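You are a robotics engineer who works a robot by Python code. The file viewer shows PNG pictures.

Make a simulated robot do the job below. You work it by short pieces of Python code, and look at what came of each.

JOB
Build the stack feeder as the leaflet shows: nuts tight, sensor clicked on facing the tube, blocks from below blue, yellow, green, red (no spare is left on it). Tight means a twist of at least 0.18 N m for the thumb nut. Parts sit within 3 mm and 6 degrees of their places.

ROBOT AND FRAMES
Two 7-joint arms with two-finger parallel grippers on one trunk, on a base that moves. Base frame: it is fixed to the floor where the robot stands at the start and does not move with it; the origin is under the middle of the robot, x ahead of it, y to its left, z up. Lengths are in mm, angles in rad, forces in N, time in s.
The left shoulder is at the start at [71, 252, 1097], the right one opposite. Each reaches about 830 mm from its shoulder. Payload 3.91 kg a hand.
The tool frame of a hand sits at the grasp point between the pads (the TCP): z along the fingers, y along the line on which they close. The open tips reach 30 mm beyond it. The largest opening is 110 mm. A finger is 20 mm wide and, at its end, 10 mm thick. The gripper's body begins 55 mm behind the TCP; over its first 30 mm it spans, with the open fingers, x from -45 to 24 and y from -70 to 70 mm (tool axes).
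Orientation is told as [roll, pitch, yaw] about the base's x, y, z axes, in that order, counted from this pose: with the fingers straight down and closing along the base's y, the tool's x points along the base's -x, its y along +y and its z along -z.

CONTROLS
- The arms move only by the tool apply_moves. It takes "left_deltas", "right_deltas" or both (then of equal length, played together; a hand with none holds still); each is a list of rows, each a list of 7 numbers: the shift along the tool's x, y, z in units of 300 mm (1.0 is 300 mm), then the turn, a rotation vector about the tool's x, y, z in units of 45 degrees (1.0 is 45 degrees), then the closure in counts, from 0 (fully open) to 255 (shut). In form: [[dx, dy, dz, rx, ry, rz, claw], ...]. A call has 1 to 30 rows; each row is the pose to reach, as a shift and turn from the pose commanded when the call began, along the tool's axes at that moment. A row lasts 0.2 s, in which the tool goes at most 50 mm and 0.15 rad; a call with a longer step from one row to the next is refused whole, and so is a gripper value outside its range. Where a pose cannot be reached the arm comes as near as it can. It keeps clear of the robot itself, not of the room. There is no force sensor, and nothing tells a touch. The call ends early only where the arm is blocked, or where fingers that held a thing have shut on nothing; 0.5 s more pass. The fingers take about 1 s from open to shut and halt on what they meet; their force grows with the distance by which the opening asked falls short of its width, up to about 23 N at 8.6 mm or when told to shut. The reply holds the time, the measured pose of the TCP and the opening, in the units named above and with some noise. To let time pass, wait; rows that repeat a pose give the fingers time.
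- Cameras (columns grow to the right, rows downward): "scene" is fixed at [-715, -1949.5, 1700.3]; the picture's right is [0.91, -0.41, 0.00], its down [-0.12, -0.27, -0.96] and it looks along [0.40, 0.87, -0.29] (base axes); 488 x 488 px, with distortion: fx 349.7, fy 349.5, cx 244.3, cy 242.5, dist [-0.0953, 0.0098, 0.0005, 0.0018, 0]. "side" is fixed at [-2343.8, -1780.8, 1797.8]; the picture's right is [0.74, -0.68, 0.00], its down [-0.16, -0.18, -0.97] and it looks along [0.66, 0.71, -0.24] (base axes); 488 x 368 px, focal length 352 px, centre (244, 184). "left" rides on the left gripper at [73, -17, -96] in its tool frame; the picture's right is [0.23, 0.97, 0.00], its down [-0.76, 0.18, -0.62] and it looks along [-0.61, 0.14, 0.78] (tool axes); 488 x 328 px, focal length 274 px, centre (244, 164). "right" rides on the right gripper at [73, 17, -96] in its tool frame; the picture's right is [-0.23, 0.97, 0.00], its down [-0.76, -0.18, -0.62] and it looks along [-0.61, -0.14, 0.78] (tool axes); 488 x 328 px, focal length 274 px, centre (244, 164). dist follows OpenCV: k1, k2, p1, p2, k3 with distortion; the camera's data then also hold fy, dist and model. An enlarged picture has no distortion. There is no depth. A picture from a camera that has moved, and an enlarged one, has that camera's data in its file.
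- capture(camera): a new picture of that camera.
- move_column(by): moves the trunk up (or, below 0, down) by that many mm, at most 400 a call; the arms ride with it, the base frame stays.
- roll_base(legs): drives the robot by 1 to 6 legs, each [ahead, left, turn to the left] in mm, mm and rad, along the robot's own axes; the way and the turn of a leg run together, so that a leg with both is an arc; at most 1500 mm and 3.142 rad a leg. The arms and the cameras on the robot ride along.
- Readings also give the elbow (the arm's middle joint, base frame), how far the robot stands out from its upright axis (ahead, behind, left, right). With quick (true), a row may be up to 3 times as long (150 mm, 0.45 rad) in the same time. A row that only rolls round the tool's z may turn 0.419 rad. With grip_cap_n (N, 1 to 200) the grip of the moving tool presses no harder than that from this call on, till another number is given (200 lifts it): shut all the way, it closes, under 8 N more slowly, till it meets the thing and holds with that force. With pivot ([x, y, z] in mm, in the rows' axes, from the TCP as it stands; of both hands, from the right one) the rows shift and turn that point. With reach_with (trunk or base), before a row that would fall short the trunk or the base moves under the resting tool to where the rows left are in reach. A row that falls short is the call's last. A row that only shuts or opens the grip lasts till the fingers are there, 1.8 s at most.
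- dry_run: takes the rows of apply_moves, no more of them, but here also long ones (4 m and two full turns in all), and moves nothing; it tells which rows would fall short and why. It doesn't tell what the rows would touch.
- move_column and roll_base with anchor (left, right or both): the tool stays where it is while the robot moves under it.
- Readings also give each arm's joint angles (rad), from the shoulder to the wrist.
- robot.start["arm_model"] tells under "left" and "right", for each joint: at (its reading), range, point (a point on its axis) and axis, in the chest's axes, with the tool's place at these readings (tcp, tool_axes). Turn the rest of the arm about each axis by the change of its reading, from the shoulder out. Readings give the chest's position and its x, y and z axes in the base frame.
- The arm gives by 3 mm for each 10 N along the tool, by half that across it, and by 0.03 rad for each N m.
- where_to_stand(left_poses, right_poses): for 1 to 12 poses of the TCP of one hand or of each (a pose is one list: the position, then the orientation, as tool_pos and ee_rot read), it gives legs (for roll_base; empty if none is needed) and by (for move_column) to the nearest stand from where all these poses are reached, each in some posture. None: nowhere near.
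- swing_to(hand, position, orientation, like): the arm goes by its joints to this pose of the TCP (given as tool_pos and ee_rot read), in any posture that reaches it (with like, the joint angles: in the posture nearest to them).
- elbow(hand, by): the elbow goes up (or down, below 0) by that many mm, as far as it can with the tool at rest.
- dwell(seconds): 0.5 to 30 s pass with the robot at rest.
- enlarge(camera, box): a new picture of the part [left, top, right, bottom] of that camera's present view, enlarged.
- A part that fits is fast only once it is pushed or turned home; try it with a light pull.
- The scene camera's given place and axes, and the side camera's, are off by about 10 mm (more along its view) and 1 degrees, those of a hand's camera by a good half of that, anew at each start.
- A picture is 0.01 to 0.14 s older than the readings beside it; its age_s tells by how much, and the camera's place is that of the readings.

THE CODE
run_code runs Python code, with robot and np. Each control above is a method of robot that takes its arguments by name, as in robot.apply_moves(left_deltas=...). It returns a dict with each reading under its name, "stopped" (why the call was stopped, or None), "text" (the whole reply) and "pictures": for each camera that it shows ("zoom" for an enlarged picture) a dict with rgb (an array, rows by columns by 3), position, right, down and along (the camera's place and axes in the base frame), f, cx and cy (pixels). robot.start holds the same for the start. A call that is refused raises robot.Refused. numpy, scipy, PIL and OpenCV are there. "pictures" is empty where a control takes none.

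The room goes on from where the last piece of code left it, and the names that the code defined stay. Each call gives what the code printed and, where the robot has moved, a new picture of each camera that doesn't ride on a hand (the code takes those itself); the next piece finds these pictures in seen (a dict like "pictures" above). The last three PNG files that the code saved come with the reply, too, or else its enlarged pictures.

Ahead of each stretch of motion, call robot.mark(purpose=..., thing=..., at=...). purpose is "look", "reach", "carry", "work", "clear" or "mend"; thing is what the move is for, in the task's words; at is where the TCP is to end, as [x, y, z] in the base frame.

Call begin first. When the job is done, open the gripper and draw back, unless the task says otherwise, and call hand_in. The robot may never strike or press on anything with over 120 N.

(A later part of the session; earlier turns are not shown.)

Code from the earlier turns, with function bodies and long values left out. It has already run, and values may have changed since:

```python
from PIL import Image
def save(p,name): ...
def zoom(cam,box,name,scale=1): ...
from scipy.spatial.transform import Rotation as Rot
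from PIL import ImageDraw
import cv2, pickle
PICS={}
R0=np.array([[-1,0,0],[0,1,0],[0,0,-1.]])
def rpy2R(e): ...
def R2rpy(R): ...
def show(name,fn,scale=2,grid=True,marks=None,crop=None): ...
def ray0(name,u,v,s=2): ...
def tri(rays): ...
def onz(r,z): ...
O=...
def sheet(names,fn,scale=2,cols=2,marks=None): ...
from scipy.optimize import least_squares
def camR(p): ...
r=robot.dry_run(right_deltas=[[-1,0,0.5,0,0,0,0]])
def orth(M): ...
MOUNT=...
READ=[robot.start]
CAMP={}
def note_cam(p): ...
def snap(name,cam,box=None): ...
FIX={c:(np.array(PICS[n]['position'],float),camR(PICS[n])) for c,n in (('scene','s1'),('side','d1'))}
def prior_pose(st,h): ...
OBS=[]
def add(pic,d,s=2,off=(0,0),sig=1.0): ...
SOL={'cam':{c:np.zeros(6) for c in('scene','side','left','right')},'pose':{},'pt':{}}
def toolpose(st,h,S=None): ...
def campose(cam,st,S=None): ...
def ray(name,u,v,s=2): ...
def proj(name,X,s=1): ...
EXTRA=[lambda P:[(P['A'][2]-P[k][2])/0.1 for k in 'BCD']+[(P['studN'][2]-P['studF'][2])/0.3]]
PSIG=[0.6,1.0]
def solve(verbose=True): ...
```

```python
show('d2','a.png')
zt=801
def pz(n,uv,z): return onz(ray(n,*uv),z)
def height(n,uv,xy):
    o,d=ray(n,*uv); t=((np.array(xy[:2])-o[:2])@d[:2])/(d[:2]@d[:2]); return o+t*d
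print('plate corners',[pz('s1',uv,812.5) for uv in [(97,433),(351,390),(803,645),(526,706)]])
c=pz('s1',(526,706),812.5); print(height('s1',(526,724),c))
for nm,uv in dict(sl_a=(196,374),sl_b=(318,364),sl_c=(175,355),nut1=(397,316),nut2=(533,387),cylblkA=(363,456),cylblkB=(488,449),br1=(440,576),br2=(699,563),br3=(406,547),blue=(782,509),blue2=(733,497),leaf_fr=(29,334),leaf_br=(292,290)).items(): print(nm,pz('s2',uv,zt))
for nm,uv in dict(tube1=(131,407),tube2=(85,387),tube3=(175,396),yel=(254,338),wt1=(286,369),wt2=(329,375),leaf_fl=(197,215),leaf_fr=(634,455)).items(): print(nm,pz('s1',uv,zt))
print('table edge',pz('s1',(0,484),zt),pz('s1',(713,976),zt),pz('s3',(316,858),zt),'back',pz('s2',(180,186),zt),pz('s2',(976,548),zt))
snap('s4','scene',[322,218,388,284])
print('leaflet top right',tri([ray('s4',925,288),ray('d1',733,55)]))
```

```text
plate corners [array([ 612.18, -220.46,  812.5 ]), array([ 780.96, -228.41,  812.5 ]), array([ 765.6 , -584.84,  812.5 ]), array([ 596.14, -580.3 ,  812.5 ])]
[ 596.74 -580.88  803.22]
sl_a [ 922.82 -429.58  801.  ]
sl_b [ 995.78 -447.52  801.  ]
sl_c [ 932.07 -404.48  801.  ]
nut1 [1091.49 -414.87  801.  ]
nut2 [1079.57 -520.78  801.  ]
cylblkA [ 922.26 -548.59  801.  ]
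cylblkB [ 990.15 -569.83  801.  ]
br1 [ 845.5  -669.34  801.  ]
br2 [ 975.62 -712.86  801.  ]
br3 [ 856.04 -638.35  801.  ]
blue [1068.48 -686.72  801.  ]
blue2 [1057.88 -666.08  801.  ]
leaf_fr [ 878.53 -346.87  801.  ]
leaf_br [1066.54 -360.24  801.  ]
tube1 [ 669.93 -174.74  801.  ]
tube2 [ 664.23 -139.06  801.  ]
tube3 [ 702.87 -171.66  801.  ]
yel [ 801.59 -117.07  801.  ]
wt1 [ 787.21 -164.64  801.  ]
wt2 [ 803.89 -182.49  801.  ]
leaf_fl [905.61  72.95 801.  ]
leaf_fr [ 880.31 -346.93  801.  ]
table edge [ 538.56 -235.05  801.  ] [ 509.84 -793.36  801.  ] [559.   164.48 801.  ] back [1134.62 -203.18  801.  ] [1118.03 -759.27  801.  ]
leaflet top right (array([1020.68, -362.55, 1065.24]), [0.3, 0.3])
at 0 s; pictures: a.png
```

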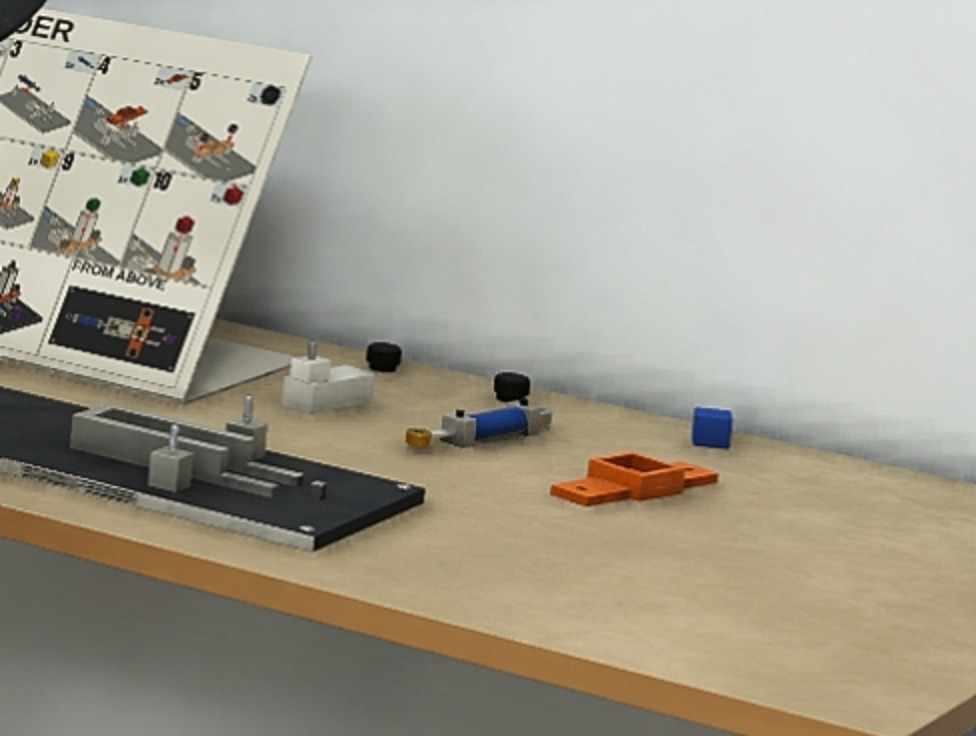

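```python
RP=[[1091,-415,838,0,0,1.5],[1080,-521,838,0,0,0],[1075,-675,835,0,0,-0.5],[915,-675,835,0,0,-0.3],[631,-455,880,0,0,0],[742,-460,880,0,0,0],[690,-320,880,0,0,1.53],[935,-420,860,0,0,1.33]]
LP=[[664,108,835,0,0,0],[686,-457,980,0,0,0],[683,-542,850,0,0,0],[685,-155,900,0,0,0],[800,-100,835,0,0,0]]
for a in [dict(right_poses=RP),dict(left_poses=LP),dict(right_poses=RP,left_poses=LP)]:
    try: print(robot.where_to_stand(**a)['text'])
    except Exception as e: print(e)
snap('s5','scene',[150,160,400,410]); show('s5','a.png')
snap('s6','scene',[340,300,488,448]); show('s6','b.png',1.5)
```

```text
legs: [[450.0, -525.0, 0.0], [0.0, 0.0, 0.524]]
by: 100.0
legs: [[300.0, -375.0, 0.0]]
by: 0.0
legs: [[450.0, -525.0, 0.0], [0.0, 0.0, 0.524]]
by: 100.0
at 0 s; pictures: scene, side, a.png, b.png
```

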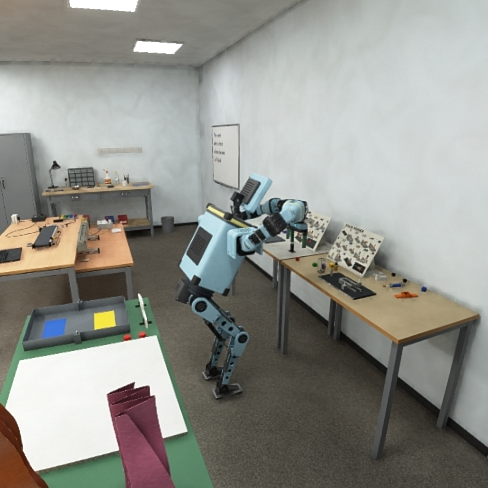

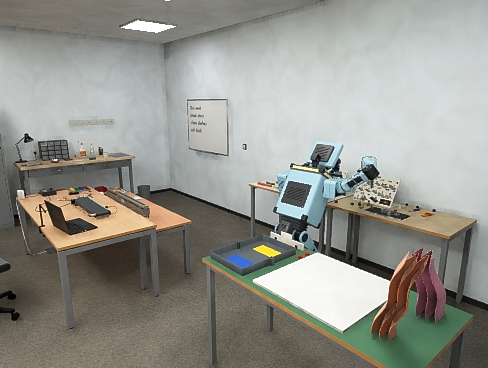

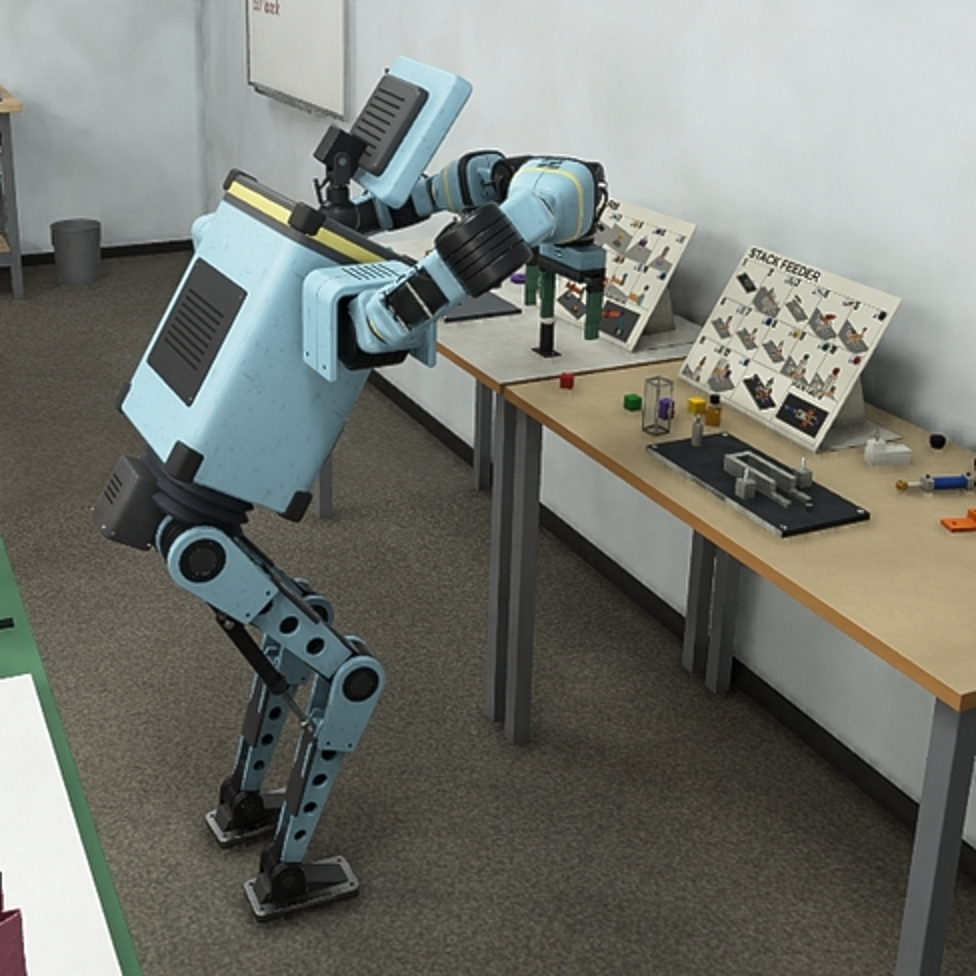

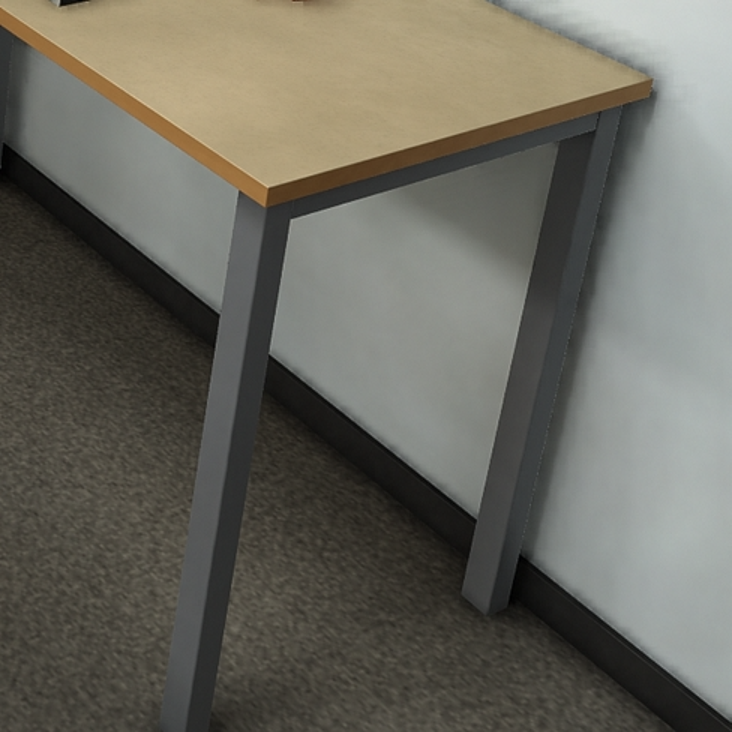

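```python
def ony(r,y):
    o,d=r; return o+d*(y-o[1])/d[1]
for y in (-140,-170):
    print(y,[ony(ray('s5',*uv),y) for uv in [(300,522),(310,495),(368,372),(190,478)]])
print('knee',ony(ray('s5',385,680),-120),'head',ony(ray('s5',471,85),-100))
print('wall',pz('s5',(900,828),0),pz('s5',(600,592),0),onz(ray('s6',732,712,1.5),0),onz(ray('s6',300,400,1.5),0),onz(ray('s6',652,78,1.5),801),onz(ray('s6',267,187,1.5),801))
AM=robot.start['arm_model']
def fk_chest(h,q):
    m=AM[h]; R=np.eye(3); t=np.zeros(3); pts=[]
    for i in range(7):
        a=np.array(m['axis'][i]); a=a/np.linalg.norm(a); p=np.array(m['point'][i])
        pts.append(R@p+t)
        Ri=Rot.from_rotvec(a*(q[i]-m['at'][i])).as_matrix()
        t=t+R@(p-Ri@p); R=R@Ri
    return R@np.array(m['tcp'])+t, R@orth(np.array(m['tool_axes']).T), np.array(pts)
def chest(r): return np.array(r['chest position']),orth(np.array(r['chest axes']).T)
def fk(h,q,C):
    p,R,pts=fk_chest(h,q); return C[0]+C[1]@p,C[1]@R,C[0]+pts@C[1].T
C0=chest(robot.start)
for h in('left','right'):
    p,R,pts=fk(h,robot.start[h+'_joint angles'],C0); print(p,R2rpy(R)*1000,pts, np.linalg.norm(np.diff(pts,axis=0),axis=1))
```

```text
-140 [array([  -0.08, -140.  ,  755.04]), array([  17.85, -140.  ,  799.08]), array([ 120.06, -140.  ,  993.5 ]), array([-179.88, -140.  ,  865.49])]
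-170 [array([ -11.95, -170.  ,  770.73]), array([   5.68, -170.  ,  814.04]), array([ 106.18, -170.  , 1005.21]), array([-188.75, -170.  ,  879.35])]
knee [ 163.31 -120.    408.92] head [ 317.   -100.   1432.71]
wall [1127.26 -421.72    0.  ] [1128.29  595.43    0.  ] [ 1199.59 -1214.06     0.  ] [1169.47 -593.2     0.  ] [ 1104.99 -1011.93   801.  ] [ 509.95 -987.65  801.  ]
[ 479.58   18.31 1064.15] [-0.85  1.85 -0.78] [[  71.42  182.2  1096.61]
 [  71.42  252.2  1096.61]
 [ 167.35  274.93 1112.69]
 [ 396.18  299.87 1158.96]
 [ 442.59  214.57 1192.7 ]
 [ 479.94   18.49 1254.14]
 [ 479.8    18.44 1199.22]] [ 70.    99.88 234.79 102.81 208.84  54.92]
[ 352.76 -351.98 1127.79] [-0.54  0.34  0.39] [[  71.42 -181.8  1096.61]
 [  71.42 -251.8  1096.61]
 [  71.85 -336.13 1150.11]
 [  99.96 -525.83 1285.7 ]
 [ 190.27 -482.67 1309.08]
 [ 352.92 -351.81 1317.75]
 [ 352.88 -351.83 1262.78]] [ 70.    99.87 234.86 102.79 208.93  54.97]
at 0 s; pictures: none, as the robot has not moved
```

```python
CMD={h:[np.array(robot.start[h+'_tool_pos'],float),R0.copy(),0.0] for h in('left','right')}
def record(r,quiet=False):
    READ.append({k:v for k,v in r.items() if k!='pictures'})
    if not quiet:
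        print('t',r.get('time_s'),'stopped:',r['stopped'])
        for h in('left','right'):
            print(h,r[h+'_tool_pos'],r[h+'_ee_rot'],r[h+'_grip_width'],'q',r[h+'_joint angles'],'elb',r[h+'_elbow'])
        print('base',r['robot x, y, heading'],'chest',r['chest position'])
    return r
robot.mark(purpose='reach',thing='pusher of the stack feeder (step up to the table)',at=[672,-726,1129])
r=record(robot.roll_base(legs=[[320,-375,0]])); print(r['text'])
snap('R1','right');snap('L1','left')
print(CAMP[(1,'right')][0],R2rpy(CAMP[(1,'right')][1])*1000,CAMP[(1,'left')][0],R2rpy(CAMP[(1,'left')][1])*1000)
show('R1','a.png');show('L1','b.png')
```

```text
t 4.2 stopped: None
left [800.1, -363.9, 1063.9] [-0.001, 0.001, 0.005] 110.0 q [2.26, 0.23, -1.307, 1.566, -1.401, 1.869, -1.759] elb [715.1, -81.4, 1157.4]
right [674.0, -734.6, 1129.4] [-0.001, 0.0, 0.004] 110.1 q [0.515, 2.136, 0.45, 2.098, 2.271, -1.613, 0.677] elb [419.9, -907.9, 1285.4]
base [318.1, -381.9, 0.006] chest [374.9, -383.7, 1106.9]
time_s: 4.2
left_tool_pos: [800.1, -363.9, 1063.9]
left_ee_rot: [-0.001, 0.001, 0.005]
left_grip_width: 110.0
left_joint angles: [2.26, 0.23, -1.307, 1.566, -1.401, 1.869, -1.759]
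left_elbow: [715.1, -81.4, 1157.4]
right_tool_pos: [674.0, -734.6, 1129.4]
right_ee_rot: [-0.001, 0.0, 0.004]
right_grip_width: 110.1
right_joint angles: [0.515, 2.136, 0.45, 2.098, 2.271, -1.613, 0.677]
right_elbow: [419.9, -907.9, 1285.4]
trunk travel left (down, up): [-361.0, 153.0]
robot x, y, heading: [318.1, -381.9, 0.006]
stands out: [525.0, 303.0, 367.0, 607.0]
chest position: [374.9, -383.7, 1106.9]
chest axes: [[0.8661, 0.0035, -0.4998], [-0.004, 1.0, 0.0002], [0.4998, 0.0019, 0.8661]]
[ 671.79 -735.62 1126.84] [ 0.42 -1.97  5.96] [ 800.83 -364.15 1063.75] [-1.57 -1.07  4.11]
at 4 s; pictures: scene, side, a.png, b.png
```

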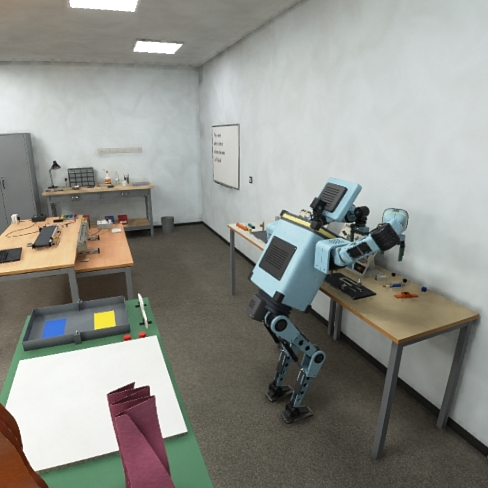

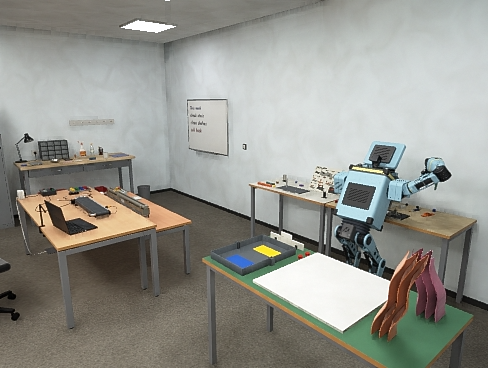

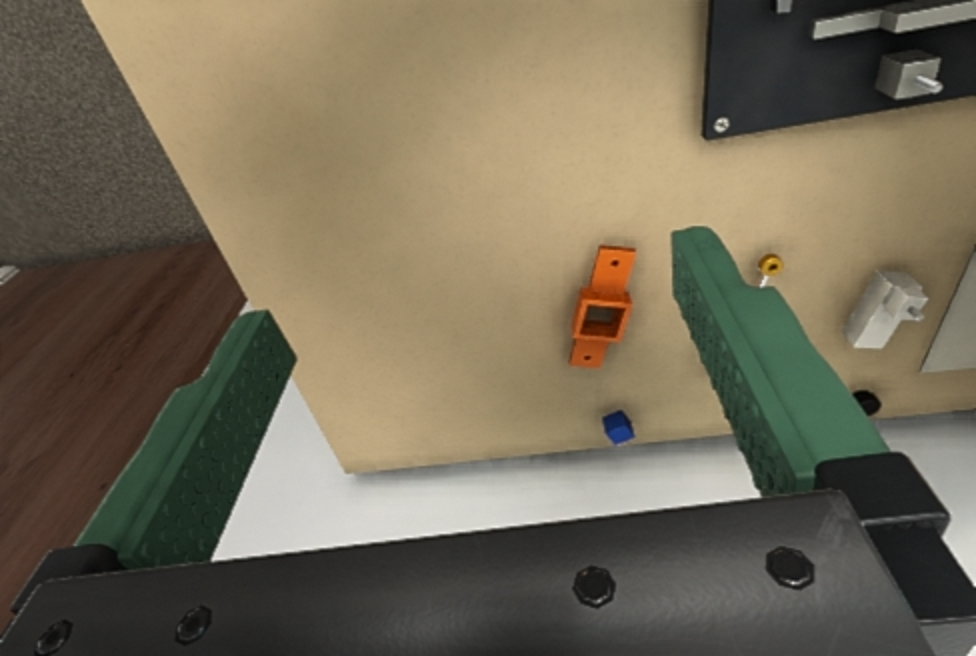

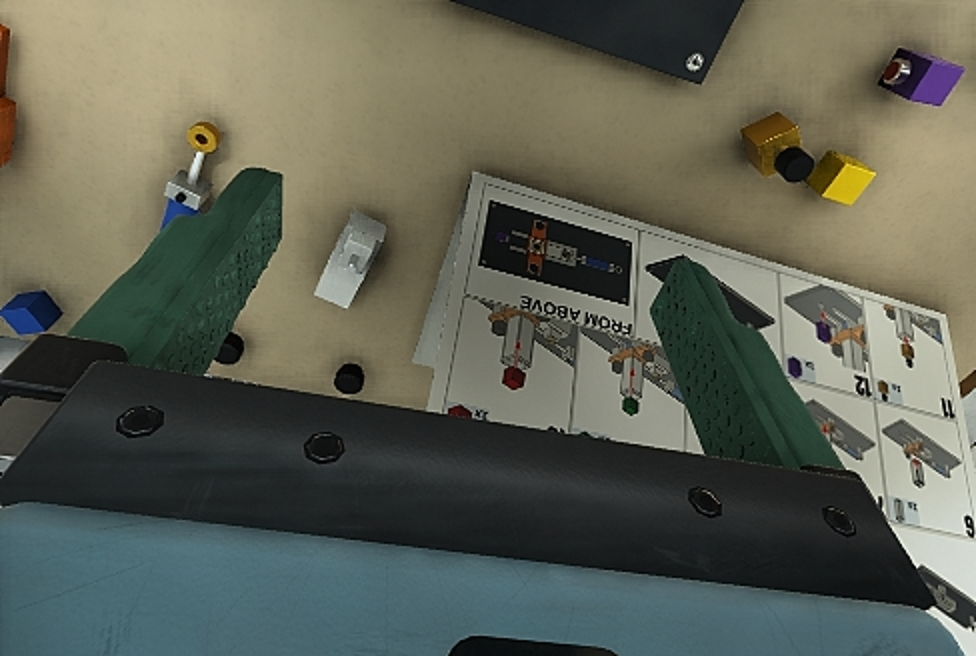

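```python
for h in('left','right'):
    p,R,pts=fk(h,READ[-1][h+'_joint angles'],chest(READ[-1])); print(p,R2rpy(R)*1000)
def zoomat(name,cam,X,w=81):
    st=len(READ)-1
    if cam in MOUNT and (st,cam) not in CAMP: snap('_t',cam)
    o,R=campose(cam,st); q=(np.array(X,float)-o)@R; x,y=q[0]/q[2],q[1]/q[2]
    if cam=='scene':
        r2=x*x+y*y; k=1-0.0953*r2+0.0098*r2*r2
        xd=x*k+2*0.0005*x*y+0.0018*(r2+2*x*x); yd=y*k+0.0005*(r2+2*y*y)+2*0.0018*x*y
        u,v=244.3+349.7*xd,242.5+349.5*yd; W,H=488,488
    elif cam=='side': u,v=244+352*x,184+352*y; W,H=488,368
    else: u,v=244+274.2*x,164+274.2*y; W,H=488,328
    hh=w*H/W
    l=min(max(u-w/2,0),W-w); t=min(max(v-hh/2,0),H-hh)
    return snap(name,cam,[l,t,l+w,t+hh])
snap('L1a','left',[232,95,327,159])
Image.fromarray(PICS['L1a']['rgb'][::-1,::-1].astype(np.uint8)).resize((1464,984),Image.LANCZOS).save('a.png')
snap('L1s','left',[130,98,220,159]); snap('L1c','left',[52,55,142,116]); snap('L1w','left',[360,48,450,109]); snap('L1e','left',[407,12,488,67])
sheet(['L1s','L1c','L1w','L1e'],'b.png',1.5)
snap('R1b','right',[250,118,355,189]); snap('R1s','right',[370,115,475,186]); snap('R1p','right',[345,0,480,91]); snap('R1n','right',[285,160,455,274])
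sheet(['R1b','R1s','R1p','R1n'],'c.png',1.5)
```

```text
[ 800.29 -363.89 1064.35] [-0.7   2.07  3.21]
[ 674.97 -734.69 1127.97] [-0.39  0.56  4.38]
at 4 s; pictures: a.png, b.png, c.png
```

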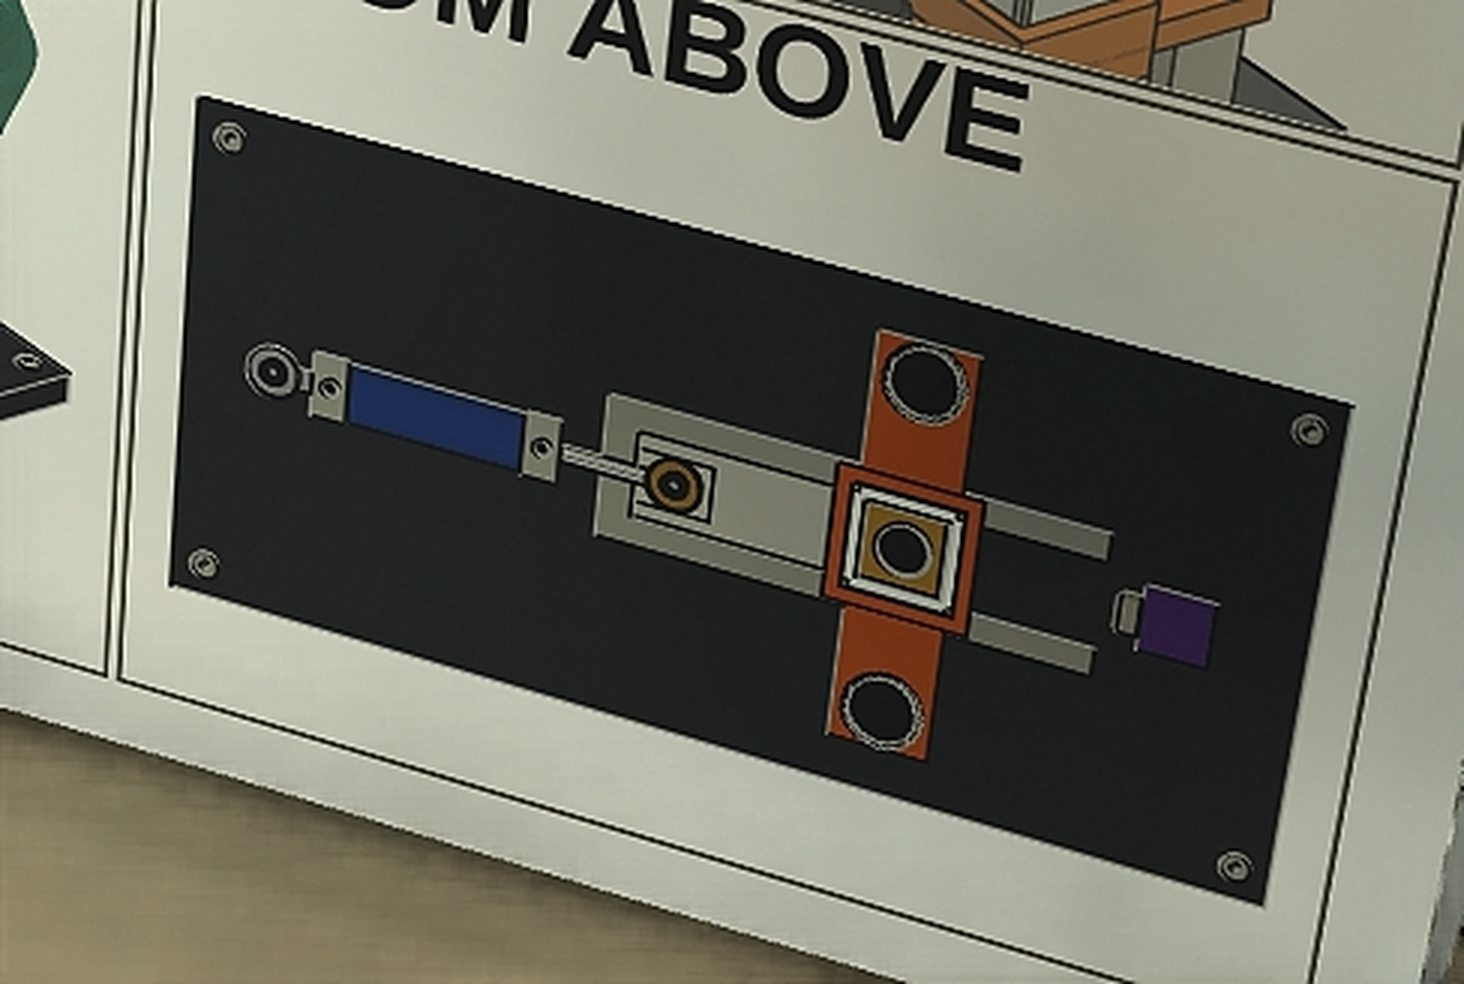

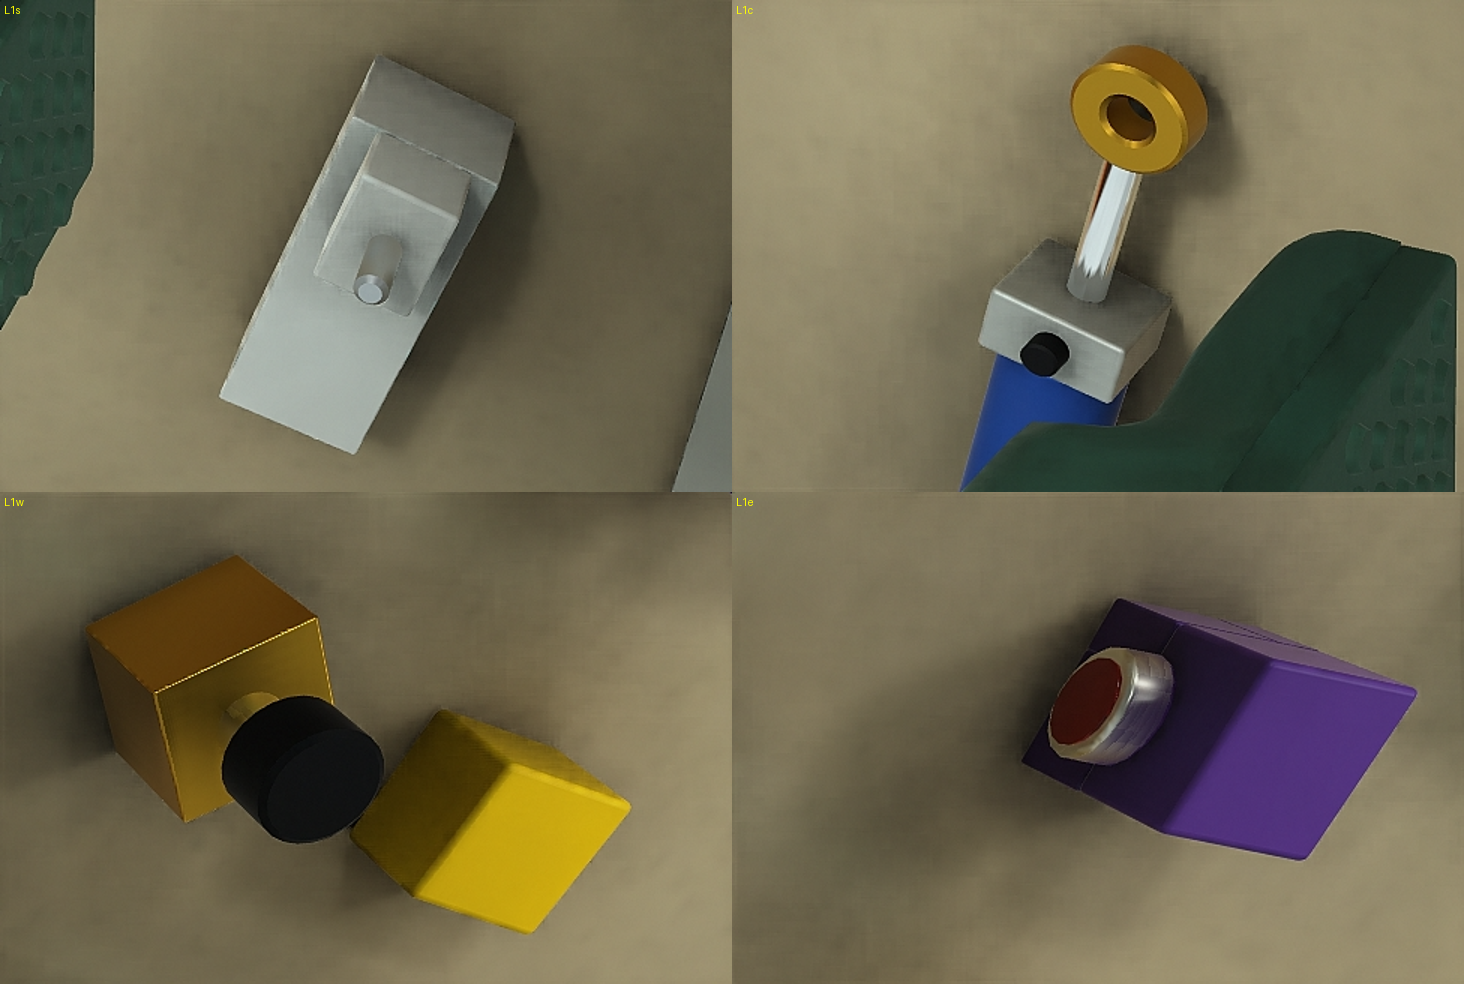

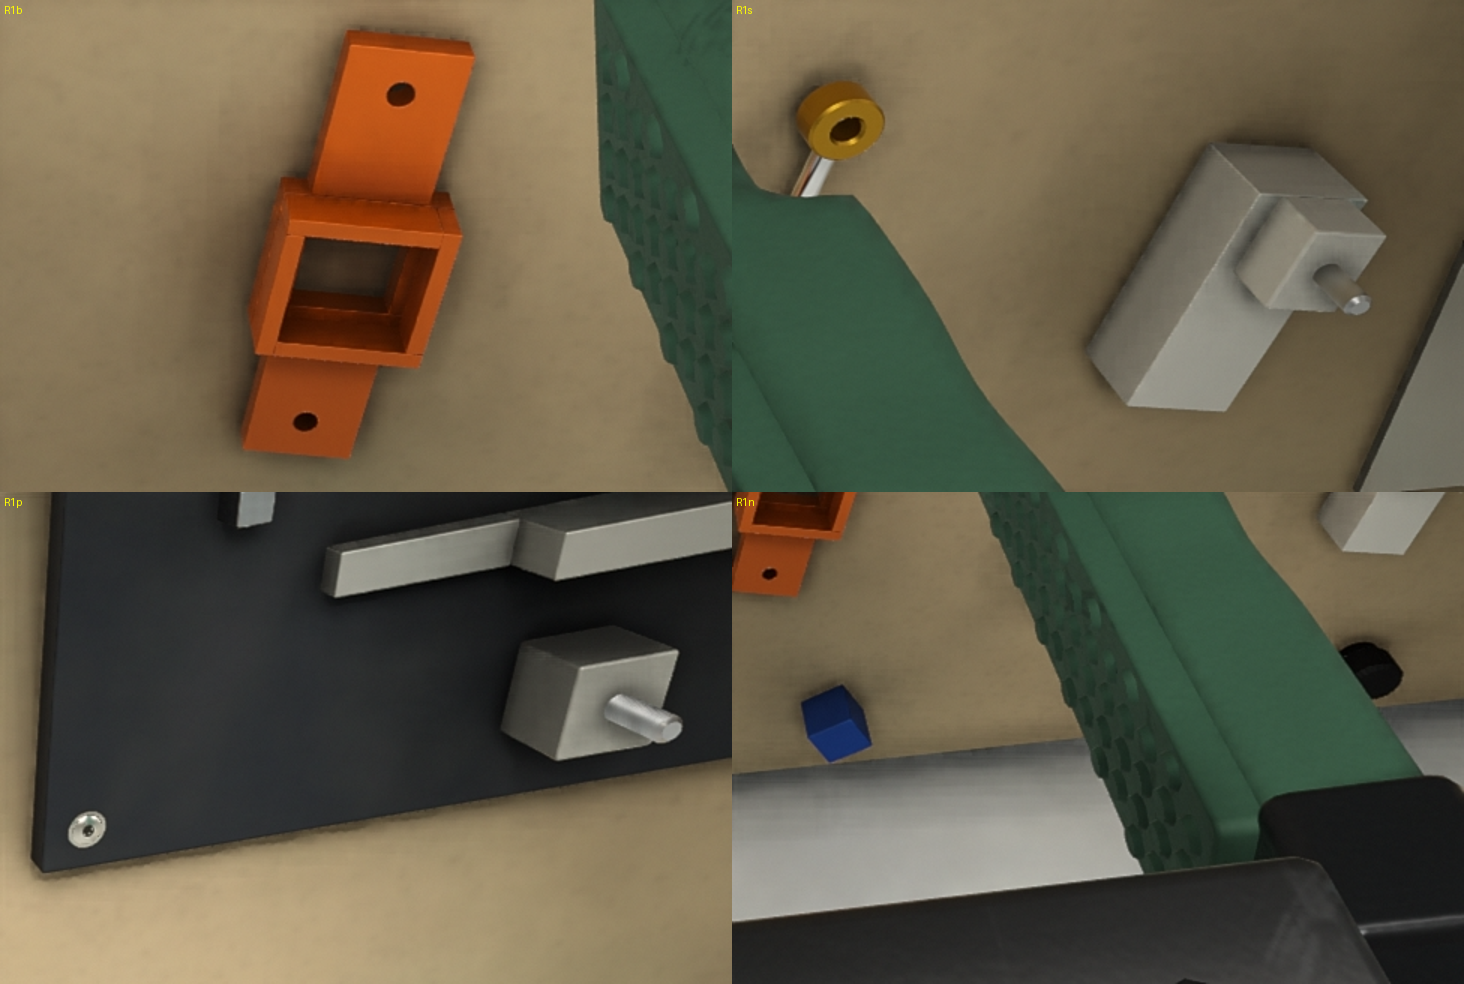

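```python
add('L1s',{'slpin':(371,292),'sl_fr':(220,397),'sl_fl':(355,455),'sl_nr':(353,118),'sl_nl':(498,183),'sl_nrb':(377,56),'sl_nlb':(514,120),'bs_nr':(362,173),'bs_nl':(458,217),'bs_fr':(314,275)},1.5,sig=1.2)
add('L1c',{'geye':(1128,120)},1.5,(732,0))
add('L1e',{'sens':(1288,762)},1.5,(732,492),sig=2)
add('R1s',{'geye':(848,130),'slpin':(1359,304),'sl_fr':(1128,405),'sl_fl':(1226,411),'sl_nr':(1259,194),'sl_nl':(1367,201),'sl_nrb':(1210,143),'sl_nlb':(1309,148),'bs_nr':(1315,231),'bs_nl':(1385,236),'bs_fr':(1268,308)},1.5,(732,0),sig=1.2)
add('R1p',{'D':(87,829),'studF':(671,729)},1.5,(0,492))
add('R1b',{'bhN':(401,94),'bhF':(305,422)},1.5)
add('s2',{'bhN':(447,546),'bhF':(657,537),'geye':(289,425),'slpin':(215,276)})
add('r1',{'bhN':(121,573),'geye':(363,586)})
add('d2',{'bhN':(586,490),'slpin':(312,343)})
def blob(name,X,rad_mm=7,thr=None):
    p=PICS[name]; c=proj(name,X); o,_=campose(p['cam'],p['st']); rp=p['f']*rad_mm/np.linalg.norm(X-o)
    g=np.asarray(p['rgb']).astype(float).mean(2)
    m=(g>(thr or 85)).astype(np.uint8); m=cv2.morphologyEx(m,cv2.MORPH_CLOSE,np.ones((3,3),np.uint8))
    cs,_=cv2.findContours(m,cv2.RETR_LIST,cv2.CHAIN_APPROX_NONE); best=None
    for k in cs:
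        if len(k)<12: continue
        hl=cv2.convexHull(k); M=cv2.moments(hl); 
        if M['m00']<0.15*rp*rp or M['m00']>4*rp*rp: continue
        cc=np.array([M['m10']/M['m00']+.5,M['m01']/M['m00']+.5])
        if np.linalg.norm(cc-c)<1.5*rp and (best is None or M['m00']>best[1]): best=(cc,M['m00'],cv2.fitEllipse(k)[1])
    return best,c
zoomat('L1B','left',SOL['pt']['B']); b=blob('L1B',SOL['pt']['B']); print(b); add('L1B',{'B':b[0][0]},1)
for n,k in (('rfL','C'),('R1p','D'),('r1','A'),('l1','A')): print(blob(n,SOL['pt'][k])[0],[o[2:4] for o in OBS if o[:2]==(n,k)])
snap('L1n','left',[100,150,190,211]); snap('L1u','left',[0,130,81,185])
sheet(['L1n','L1u'],'a.png',1.5)
PSIG[:]=[0.7,1.2]
solve()
snap('L1b','left',[370,125,488,204]); snap('L1d','left',[380,190,488,263]); snap('L1f','left',[222,140,350,226])
def rot180(names,fn,scale=1.5,cols=2):
    ims=[Image.fromarray(PICS[n]['rgb'][::-1,::-1].astype(np.uint8)) for n in names]
    ims=[i.resize((int(i.width*scale),int(i.height*scale)),Image.LANCZOS) for i in ims]
    w,h=ims[0].size; S=Image.new('RGB',(w*cols,h*((len(ims)+cols-1)//cols)))
    for k,i in enumerate(ims): S.paste(i,((k%cols)*w,(k//cols)*h))
    S.save(fn)
rot180(['L1b','L1d','L1f'],'b.png')
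```

```text
((array([220.05, 177.13]), 1876.5, (42.662353515625, 54.725013732910156)), array([242.12, 164.72]))
(array([384.22, 251.58]), 294.0, (15.574554443359375, 23.380325317382812)) [(384.0, 252.0)]
(array([ 58.05, 225.03]), 451.5, (20.867034912109375, 27.067678451538086)) [(58.0, 224.66666666666666)]
(array([455.62,  59.15]), 88.0, (8.766012191772461, 12.523838996887207)) [(455.0, 59.0)]
(array([66.53, 52.05]), 94.5, (8.499689102172852, 13.592182159423828)) [(66.0, 52.0)]
rms 0.44 big: []
scene [-9.41 -1.58  5.08 -2.41  7.56  2.33] [5.69 5.27 5.25 2.23 2.57 2.4 ]
side [ 2.19 -0.36  0.09 10.32  0.06  1.79] [8.21 8.27 9.57 2.32 2.43 2.97]
left [ 4.8  -1.61 -9.08 -7.88 11.37 -2.62] [0.7  0.73 0.6  4.81 3.74 2.07]
right [11.68 10.37  3.57 -2.13 -9.57 -9.21] [0.44 0.46 0.49 2.61 2.53 1.86]
(0, 'left') [ 0.15 -0.06 -0.01 -0.02 -0.23 -0.03]
(0, 'right') [-0.15 -0.17 -0.22  0.02  0.23 -0.23]
(1, 'left') [-0.38  0.23  0.02  0.27  0.22  0.12]
(1, 'right') [ 0.41 -0.01  0.2   0.04 -0.31 -0.2 ]
A [ 624.1  -231.9   810.51] [1.11 1.11 1.08]
B [ 772.21 -238.26  810.51] [1.22 1.15 1.08]
C [ 609.17 -569.53  810.52] [1.01 1.06 1.08]
D [ 756.48 -576.54  810.51] [1.12 0.99 1.08]
pin [ 696.97 -254.17  862.62] [1.28 1.17 1.24]
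studN [ 632.03 -456.    856.19] [1.22 1.06 1.15]
studF [ 743.28 -461.39  856.12] [1.05 1.08 1.15]
peg [ 684.09 -544.09  821.03] [1.41 1.17 1.38]
green [715.82 -40.6  822.14] [1.81 1.45 1.47]
red [667.53 111.11 824.49] [2.39 1.92 2.23]
sens [ 746.35 -102.01  829.94] [1.27 1.34 1.23]
slpin [ 941.66 -421.87  850.59] [1.45 1.09 1.48]
sl_fr [ 992.81 -451.52  821.56] [1.79 1.24 1.8 ]
sl_fl [1000.72 -425.25  821.55] [1.85 1.25 1.87]
sl_nr [ 926.84 -431.88  820.88] [1.5  1.15 1.63]
sl_nl [ 933.83 -405.67  821.28] [1.54 1.15 1.71]
sl_nrb [ 926.43 -431.91  798.03] [1.58 1.21 1.72]
sl_nlb [ 934.24 -405.98  796.94] [1.62 1.22 1.81]
bs_nr [ 927.75 -427.29  836.77] [1.45 1.1  1.58]
bs_nl [ 932.65 -410.5   836.77] [1.48 1.1  1.63]
bs_fr [ 949.85 -433.62  837.54] [1.54 1.13 1.63]
geye [ 891.31 -529.88  812.93] [1.42 1.16 1.41]
bhN [ 862.9  -661.79  805.38] [1.43 1.07 1.65]
bhF [ 969.37 -697.98  805.24] [2.03 1.21 2.01]
at 4 s; pictures: a.png, b.png
```

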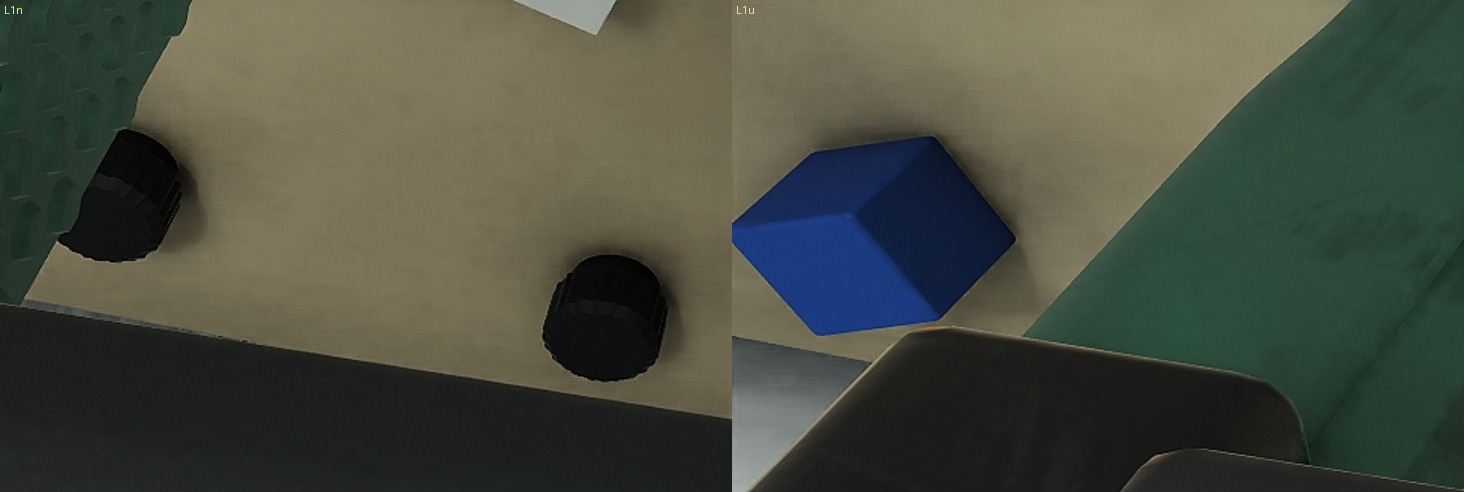

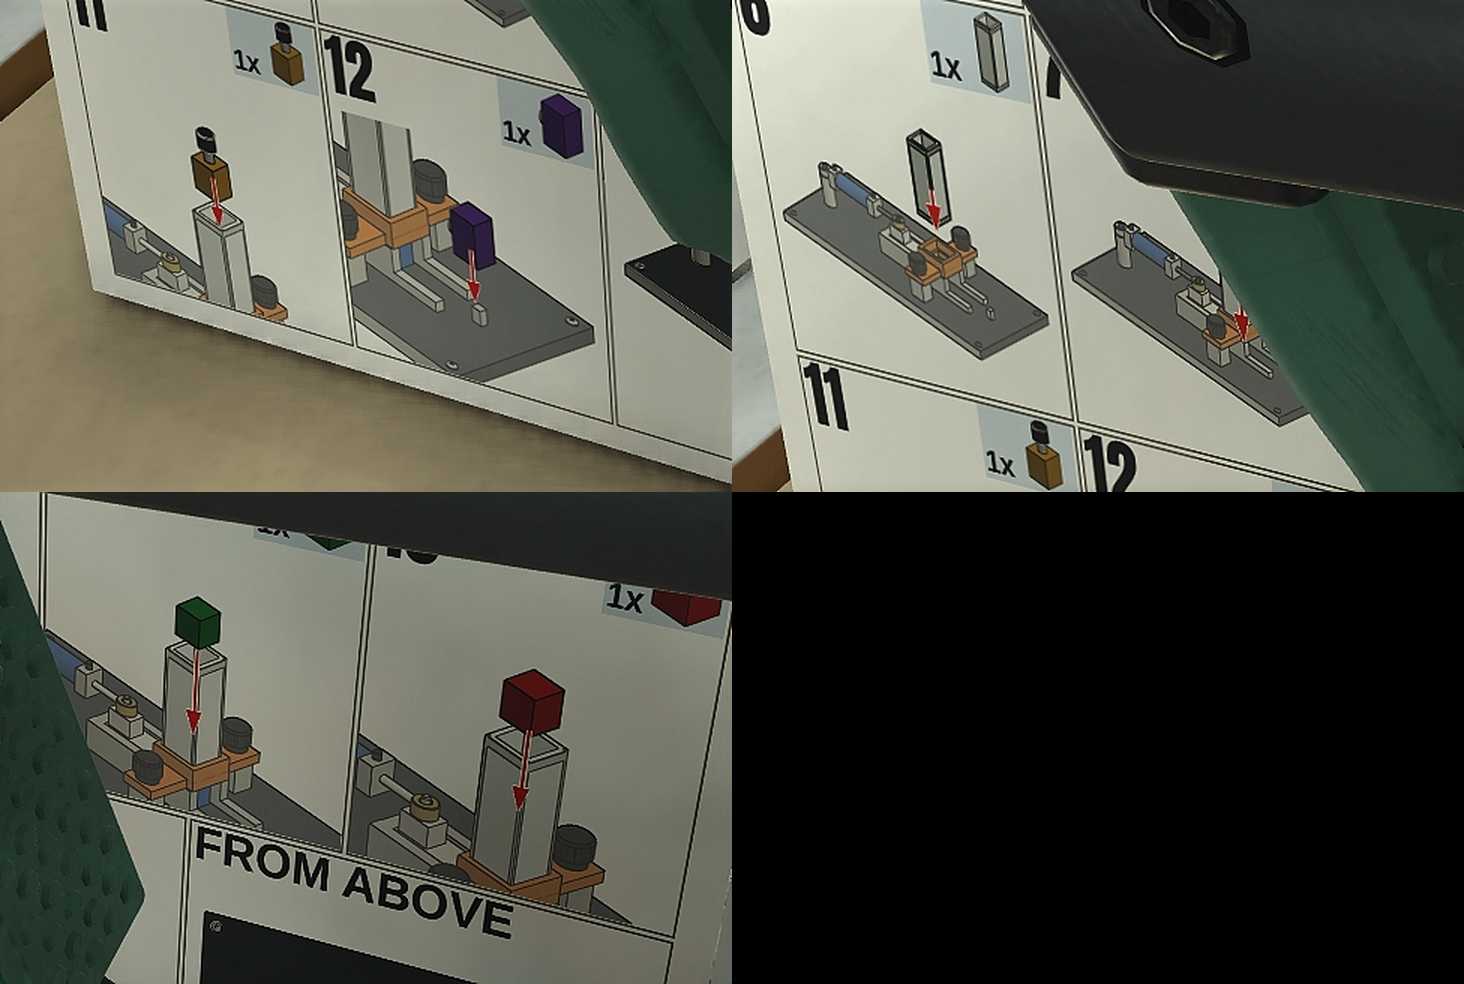

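```python
add('r1',{'ch_in_n':(583,311),'ch_in_f':(591,358),'ch_out_n':(606,291),'ch_out_f':(619,369),'ce_out_n':(328,323),'ce_in_n':(332,339),'ce_in_f':(348,383),'ce_out_f':(352,398)})
add('s1',{'ch_in_n':(376,469),'ch_in_f':(418,461),'ch_out_n':(346,464),'ch_out_f':(419,451),'ce_out_n':(491,552),'ce_in_n':(508,547),'ce_in_f':(553,539),'ce_out_f':(570,535)})
add('R1p',{'ce_in_f':(566,533),'ce_out_f':(556,580)},1.5,(0,492))
add('L1n',{'nut1':(603,339)},1.5,sig=2); add('s2',{'nut1':(397,286),'nut2':(534,356)}); add('d2',{'nut1':(384,347),'nut2':(512,378)}); add('L1n',{'nut2':(108,223)},1.5,sig=2)
solve(False)
def plateframe():
    P=SOL['pt']; u=(P['C']+P['D']-P['A']-P['B']); v=(P['B']+P['D']-P['A']-P['C'])
    a=(np.arctan2(u[1],u[0])+np.pi/2)*0.8+0.2*np.arctan2(v[1],v[0])
    o=(P['studN']+P['studF'])/2; o[2]=0
    return o,a
def toP(X):
    o,a=plateframe(); return Rot.from_euler('z',-a).apply(np.asarray(X,float)-o)
def frP(X):
    o,a=plateframe(); return Rot.from_euler('z',a).apply(np.asarray(X,float))+o
print(plateframe())
for k in ['A','B','C','D','pin','studN','studF','peg','ch_in_n','ch_in_f','ch_out_n','ch_out_f','ce_out_n','ce_in_n','ce_in_f','ce_out_f']: print(k,toP(SOL['pt'][k]))
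print(SOL['pt']['nut1'],SOL['pt']['nut2'])
src=np.array([(203,563),(229,137),(1234,867),(1309,430)],np.float32); dst=np.array([toP(SOL['pt'][k])[:2] for k in 'ABCD'],np.float32)
Hm=cv2.getPerspectiveTransform(src,dst)
for nm,uv in dict(post=(273,371),slpin=(674,485),wt=(903,549),nutF=(926,384),nutN=(882,711),s1=(1147,586),s2=(1218,604),s3=(1207,668),s4=(1138,650),lens=(1113,610),slb1=(638,434),slb2=(632,516),boss1=(714,468),boss2=(710,523),col1=(838,463),col2=(983,499),col3=(966,634),col4=(824,595),tb1=(851,481),tb2=(968,510),tb3=(954,617),tb4=(839,586),cyA1=(316,351),cyA2=(345,422),cyB1=(527,410),cyB2=(555,482)).items():
    print(nm,cv2.perspectiveTransform(np.array([[uv]],np.float32),Hm)[0,0])
```

```text
rms 0.42 big: []
(array([ 687.87, -458.65,    0.  ]), np.float64(-0.045451974029168146))
A [-73.81 223.71 810.46]
B [ 74.52 224.14 810.46]
C [ -73.45 -114.29  810.46]
D [  74.09 -114.6   810.45]
pin [ -0.03 204.71 862.65]
studN [-55.71   0.13 856.15]
studF [ 55.71  -0.13 856.08]
peg [  0.29 -85.49 820.97]
ch_in_n [-13.05  85.39 835.27]
ch_in_f [ 14.65  85.33 836.22]
ch_out_n [-23.94  96.27 835.72]
ch_out_f [ 23.88  96.4  836.11]
ce_out_n [-23.83 -21.79 834.83]
ce_in_n [-14.26 -22.35 835.74]
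ce_in_f [ 14.7  -22.36 835.34]
ce_out_f [ 24.17 -22.58 836.27]
[1091.03 -417.63  816.02] [1081.2  -522.97  815.24]
post [  0.19 204.46]
slpin [ 0.05 71.81]
wt [ 0.33 -1.16]
nutF [55.86 -1.53]
nutN [-55.79  -1.27]
s1 [ 10.72 -75.39]
s2 [ 11.36 -96.88]
s3 [-10.33 -96.72]
s4 [-10.88 -75.68]
lens [ -0.16 -66.51]
slb1 [13.63 84.82]
slb2 [-14.34  83.99]
boss1 [ 9.45 59.91]
boss2 [-9.22 59.23]
col1 [22.52 21.94]
col2 [ 23.98 -23.18]
col3 [-21.8  -23.71]
col4 [-22.39  21.19]
tb1 [17.83 17.3 ]
tb2 [ 19.06 -19.16]
tb3 [-17.31 -19.38]
tb4 [-17.95  16.92]
cyA1 [ 11.11 190.71]
cyA2 [-10.24 179.4 ]
cyB1 [ 11.23 120.71]
cyB2 [-10.29 109.57]
at 4 s; pictures: none, as the robot has not moved
```

```python
D=np.deg2rad
def Ryaw(yaw_deg,tilt=0,taz=0):
    R=Rot.from_euler('z',D(yaw_deg)).as_matrix()@R0
    ax=np.array([np.sin(D(taz)),-np.cos(D(taz)),0])   # fingers lean toward azimuth taz
    return Rot.from_rotvec(ax*D(tilt)).as_matrix()@R
def claw(w): return float(np.clip(255*(1-w/110),0,255))
def path(start,wps,v=40,w=0.13,blend=30,n=None,ease=True):
    # start=(p,R,claw); wps=[(p,R or None,claw or None)]; returns poses per row
    W=[(np.array(start[0],float),start[1],start[2])]
    for q in wps:
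        q=list(q)+[None]*(3-len(q))
        W.append((np.array(q[0],float) if q[0] is not None else W[-1][0],q[1] if q[1] is not None else W[-1][1],q[2] if q[2] is not None else W[-1][2]))
    L=[np.linalg.norm(b[0]-a[0]) for a,b in zip(W,W[1:])]
    def lin(i,t):
        a,b=W[i],W[i+1]; rv=Rot.from_matrix(b[1]@a[1].T).as_rotvec()
        return a[0]+(b[0]-a[0])*t,Rot.from_rotvec(rv*t).as_matrix()@a[1],a[2]+(b[2]-a[2])*t
    def mix(a,b,t):
        rv=Rot.from_matrix(b[1]@a[1].T).as_rotvec(); return a[0]+(b[0]-a[0])*t,Rot.from_rotvec(rv*t).as_matrix()@a[1],a[2]+(b[2]-a[2])*t
    dense=[]
    fr=[min(0.45,blend/max(l,1e-6)) for l in L]
    for i in range(len(L)):
        t0=fr[i] if i>0 else 0; t1=1-fr[i] if i<len(L)-1 else 1
        dense+=[lin(i,t) for t in np.linspace(t0,t1,25)]
        if i<len(L)-1:
            a,c=lin(i,t1),lin(i+1,fr[i+1]); b=W[i+1]
            dense+=[mix(mix(a,b,t),mix(b,c,t),t) for t in np.linspace(0,1,14)[1:-1]]
    cost=np.r_[0,np.cumsum([max(np.linalg.norm(b[0]-a[0])/v,np.linalg.norm(Rot.from_matrix(b[1]@a[1].T).as_rotvec())/w,1e-6) for a,b in zip(dense,dense[1:])])]
    def prof(n):
        s=np.minimum(1,np.minimum(np.arange(1,n+1),np.arange(n,0,-1))/2.5) if ease else np.ones(n)
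        return np.cumsum(s)
    if n is None:
        n=1
        while prof(n)[-1]<cost[-1]: n+=1
    s=prof(n); s=s/s[-1]*cost[-1]; out=[]
    for x in s:
        i=min(max(np.searchsorted(cost,x)-1,0),len(dense)-2); out.append(mix(dense[i],dense[i+1],(x-cost[i])/(cost[i+1]-cost[i])))
    return out
def torows(h,poses):
    p0,Rc,_=CMD[h]
    return [[*map(float,Rc.T@(p-p0)/300),*map(float,Rot.from_matrix(Rc.T@R).as_rotvec()/(np.pi/4)),float(np.clip(c,0,255))] for p,R,c in poses]
def meas(h,st=-1):
    st=st%len(READ); r=READ[st]
    if (st,h) not in CAMP and st==len(READ)-1: snap('_t',h)
    p,R,_=fk(h,r[h+'_joint angles'],chest(r))
    return [(np.array(r[h+'_tool_pos']),rpy2R(r[h+'_ee_rot'])),CAMP.get((st,h)),(p,R)]
CMDLOG={}
def go(right=None,left=None,dry=False,kw={},**o):
    job={h:w for h,w in(('right',right),('left',left)) if w}
    ps={h:path(CMD[h],w,**o) for h,w in job.items()}
    n=max(len(p) for p in ps.values()); o2=dict(o); o2['n']=n
    ps={h:path(CMD[h],w,**o2) for h,w in job.items()}
    return run(ps,dry,kw)
def run(ps,dry=False,kw={}):
    n=len(next(iter(ps.values())))
    if dry:
        idx=np.unique(np.linspace(0,n-1,min(n,30)).round().astype(int))
        print(n,'rows:',robot.dry_run(**{h+'_deltas':torows(h,[p[i] for i in idx]) for h,p in ps.items()})['text']); return
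    assert n<=30,n
    r=robot.apply_moves(**{h+'_deltas':torows(h,p) for h,p in ps.items()},**kw)
    record(r,True)
    for h,p in ps.items(): CMD[h]=list(p[-1])
    CMDLOG[len(READ)-1]={h:list(c) for h,c in CMD.items()}
    print('st',len(READ)-1,'rows',n,'t',r['time_s'],'stopped:',r['stopped'],'chest',r['chest position'])
    if r['stopped']: print(r['text'])
    else:
        ex=[l for l in r['text'].split('\n') if not l.startswith(('time_s','left_','right_','trunk travel','robot x','stands out','chest'))]
        if ex: print(ex)
    for h in ps: report(h)
    return r
def report(h):
    r=READ[-1]
    print(' ',h,'cmd',CMD[h][0],'grip',r[h+'_grip_width'],'q',r[h+'_joint angles'],'elb',r[h+'_elbow'])
    print('   meas-cmd',*[f"{(m[0]-CMD[h][0]).round(1)} {(Rot.from_matrix(m[1]@CMD[h][1].T).as_rotvec()*1000).round(1)} |" for m in meas(h)])
def resync(h):
    ms=meas(h); CMD[h][0]=np.mean([m[0] for m in ms],0); CMD[h][1]=orth(sum(m[1] for m in ms))
for h in CMD: resync(h); print(CMD[h][0],R2rpy(CMD[h][1])*1000)
def camview(h,p,R,X):
    t,M=MOUNT[h]; c=SOL['cam'][h]; o=np.array(p)+R@(t+c[:3]); q=(np.array(X,float)-o)@(R@M)
    return o,np.stack([244+274*q[...,0]/q[...,2],164+274*q[...,1]/q[...,2]],-1)
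PL=np.array([680,-95,1000.]); RL=Ryaw(-25,28,-85)
print(camview('left',PL,RL,[SOL['pt'][k] for k in('pin','ch_in_n','studN','studF','peg')]))
# rail end in the tool frame
p,Rt=toolpose(1,'right'); o,d=ray('R1',845,492); o=Rt.T@(o-p); d=Rt.T@d; print('rail',o+d*(-55-o[2])/d[2], o+d*(24-o[0])/d[0])
o,d=ray('R1',38,580); o=Rt.T@(o-p); d=Rt.T@d; print('rail',o+d*(-55-o[2])/d[2], o+d*(24-o[0])/d[0])
P=SOL['pt']; ax=P['sl_fr']+P['sl_fl']-P['sl_nr']-P['sl_nl']; print(np.degrees(np.arctan2(ax[1],ax[0])))
go(right=[([935,-440,905],Ryaw(73.5),claw(50))],left=[([740,-220,1060],None,None),(PL,RL,claw(60))],dry=True)
```

```text
[ 800.41 -363.98 1064.  ] [-1.09  0.67  4.11]
[ 673.59 -734.97 1128.07] [-0.32 -0.47  4.78]
(array([ 597.35,  -32.49, 1081.95]), array([[178.  ,  69.  ],
       [117.54,  47.15],
       [ 46.62,  20.53],
       [ 92.44,  96.4 ],
       [ 58.54,  51.84]]))
rail [ 24.06  54.04 -55.  ] [ 24.    54.06 -54.96]
rail [ 25.14 -52.21 -55.  ] [ 24.   -53.74 -54.28]
-16.455523365578273
13 rows: right hand would fall short: row 9, 10, 11, 12, 13 (row 9: joint 2 at its end (1 is at the shoulder); short by 19.0 mm and 0.052 rad; another posture of the arm reaches the last pose; with reach_with the robot looks for a place from which the rows are in reach)
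at 4 s; pictures: scene, side
```

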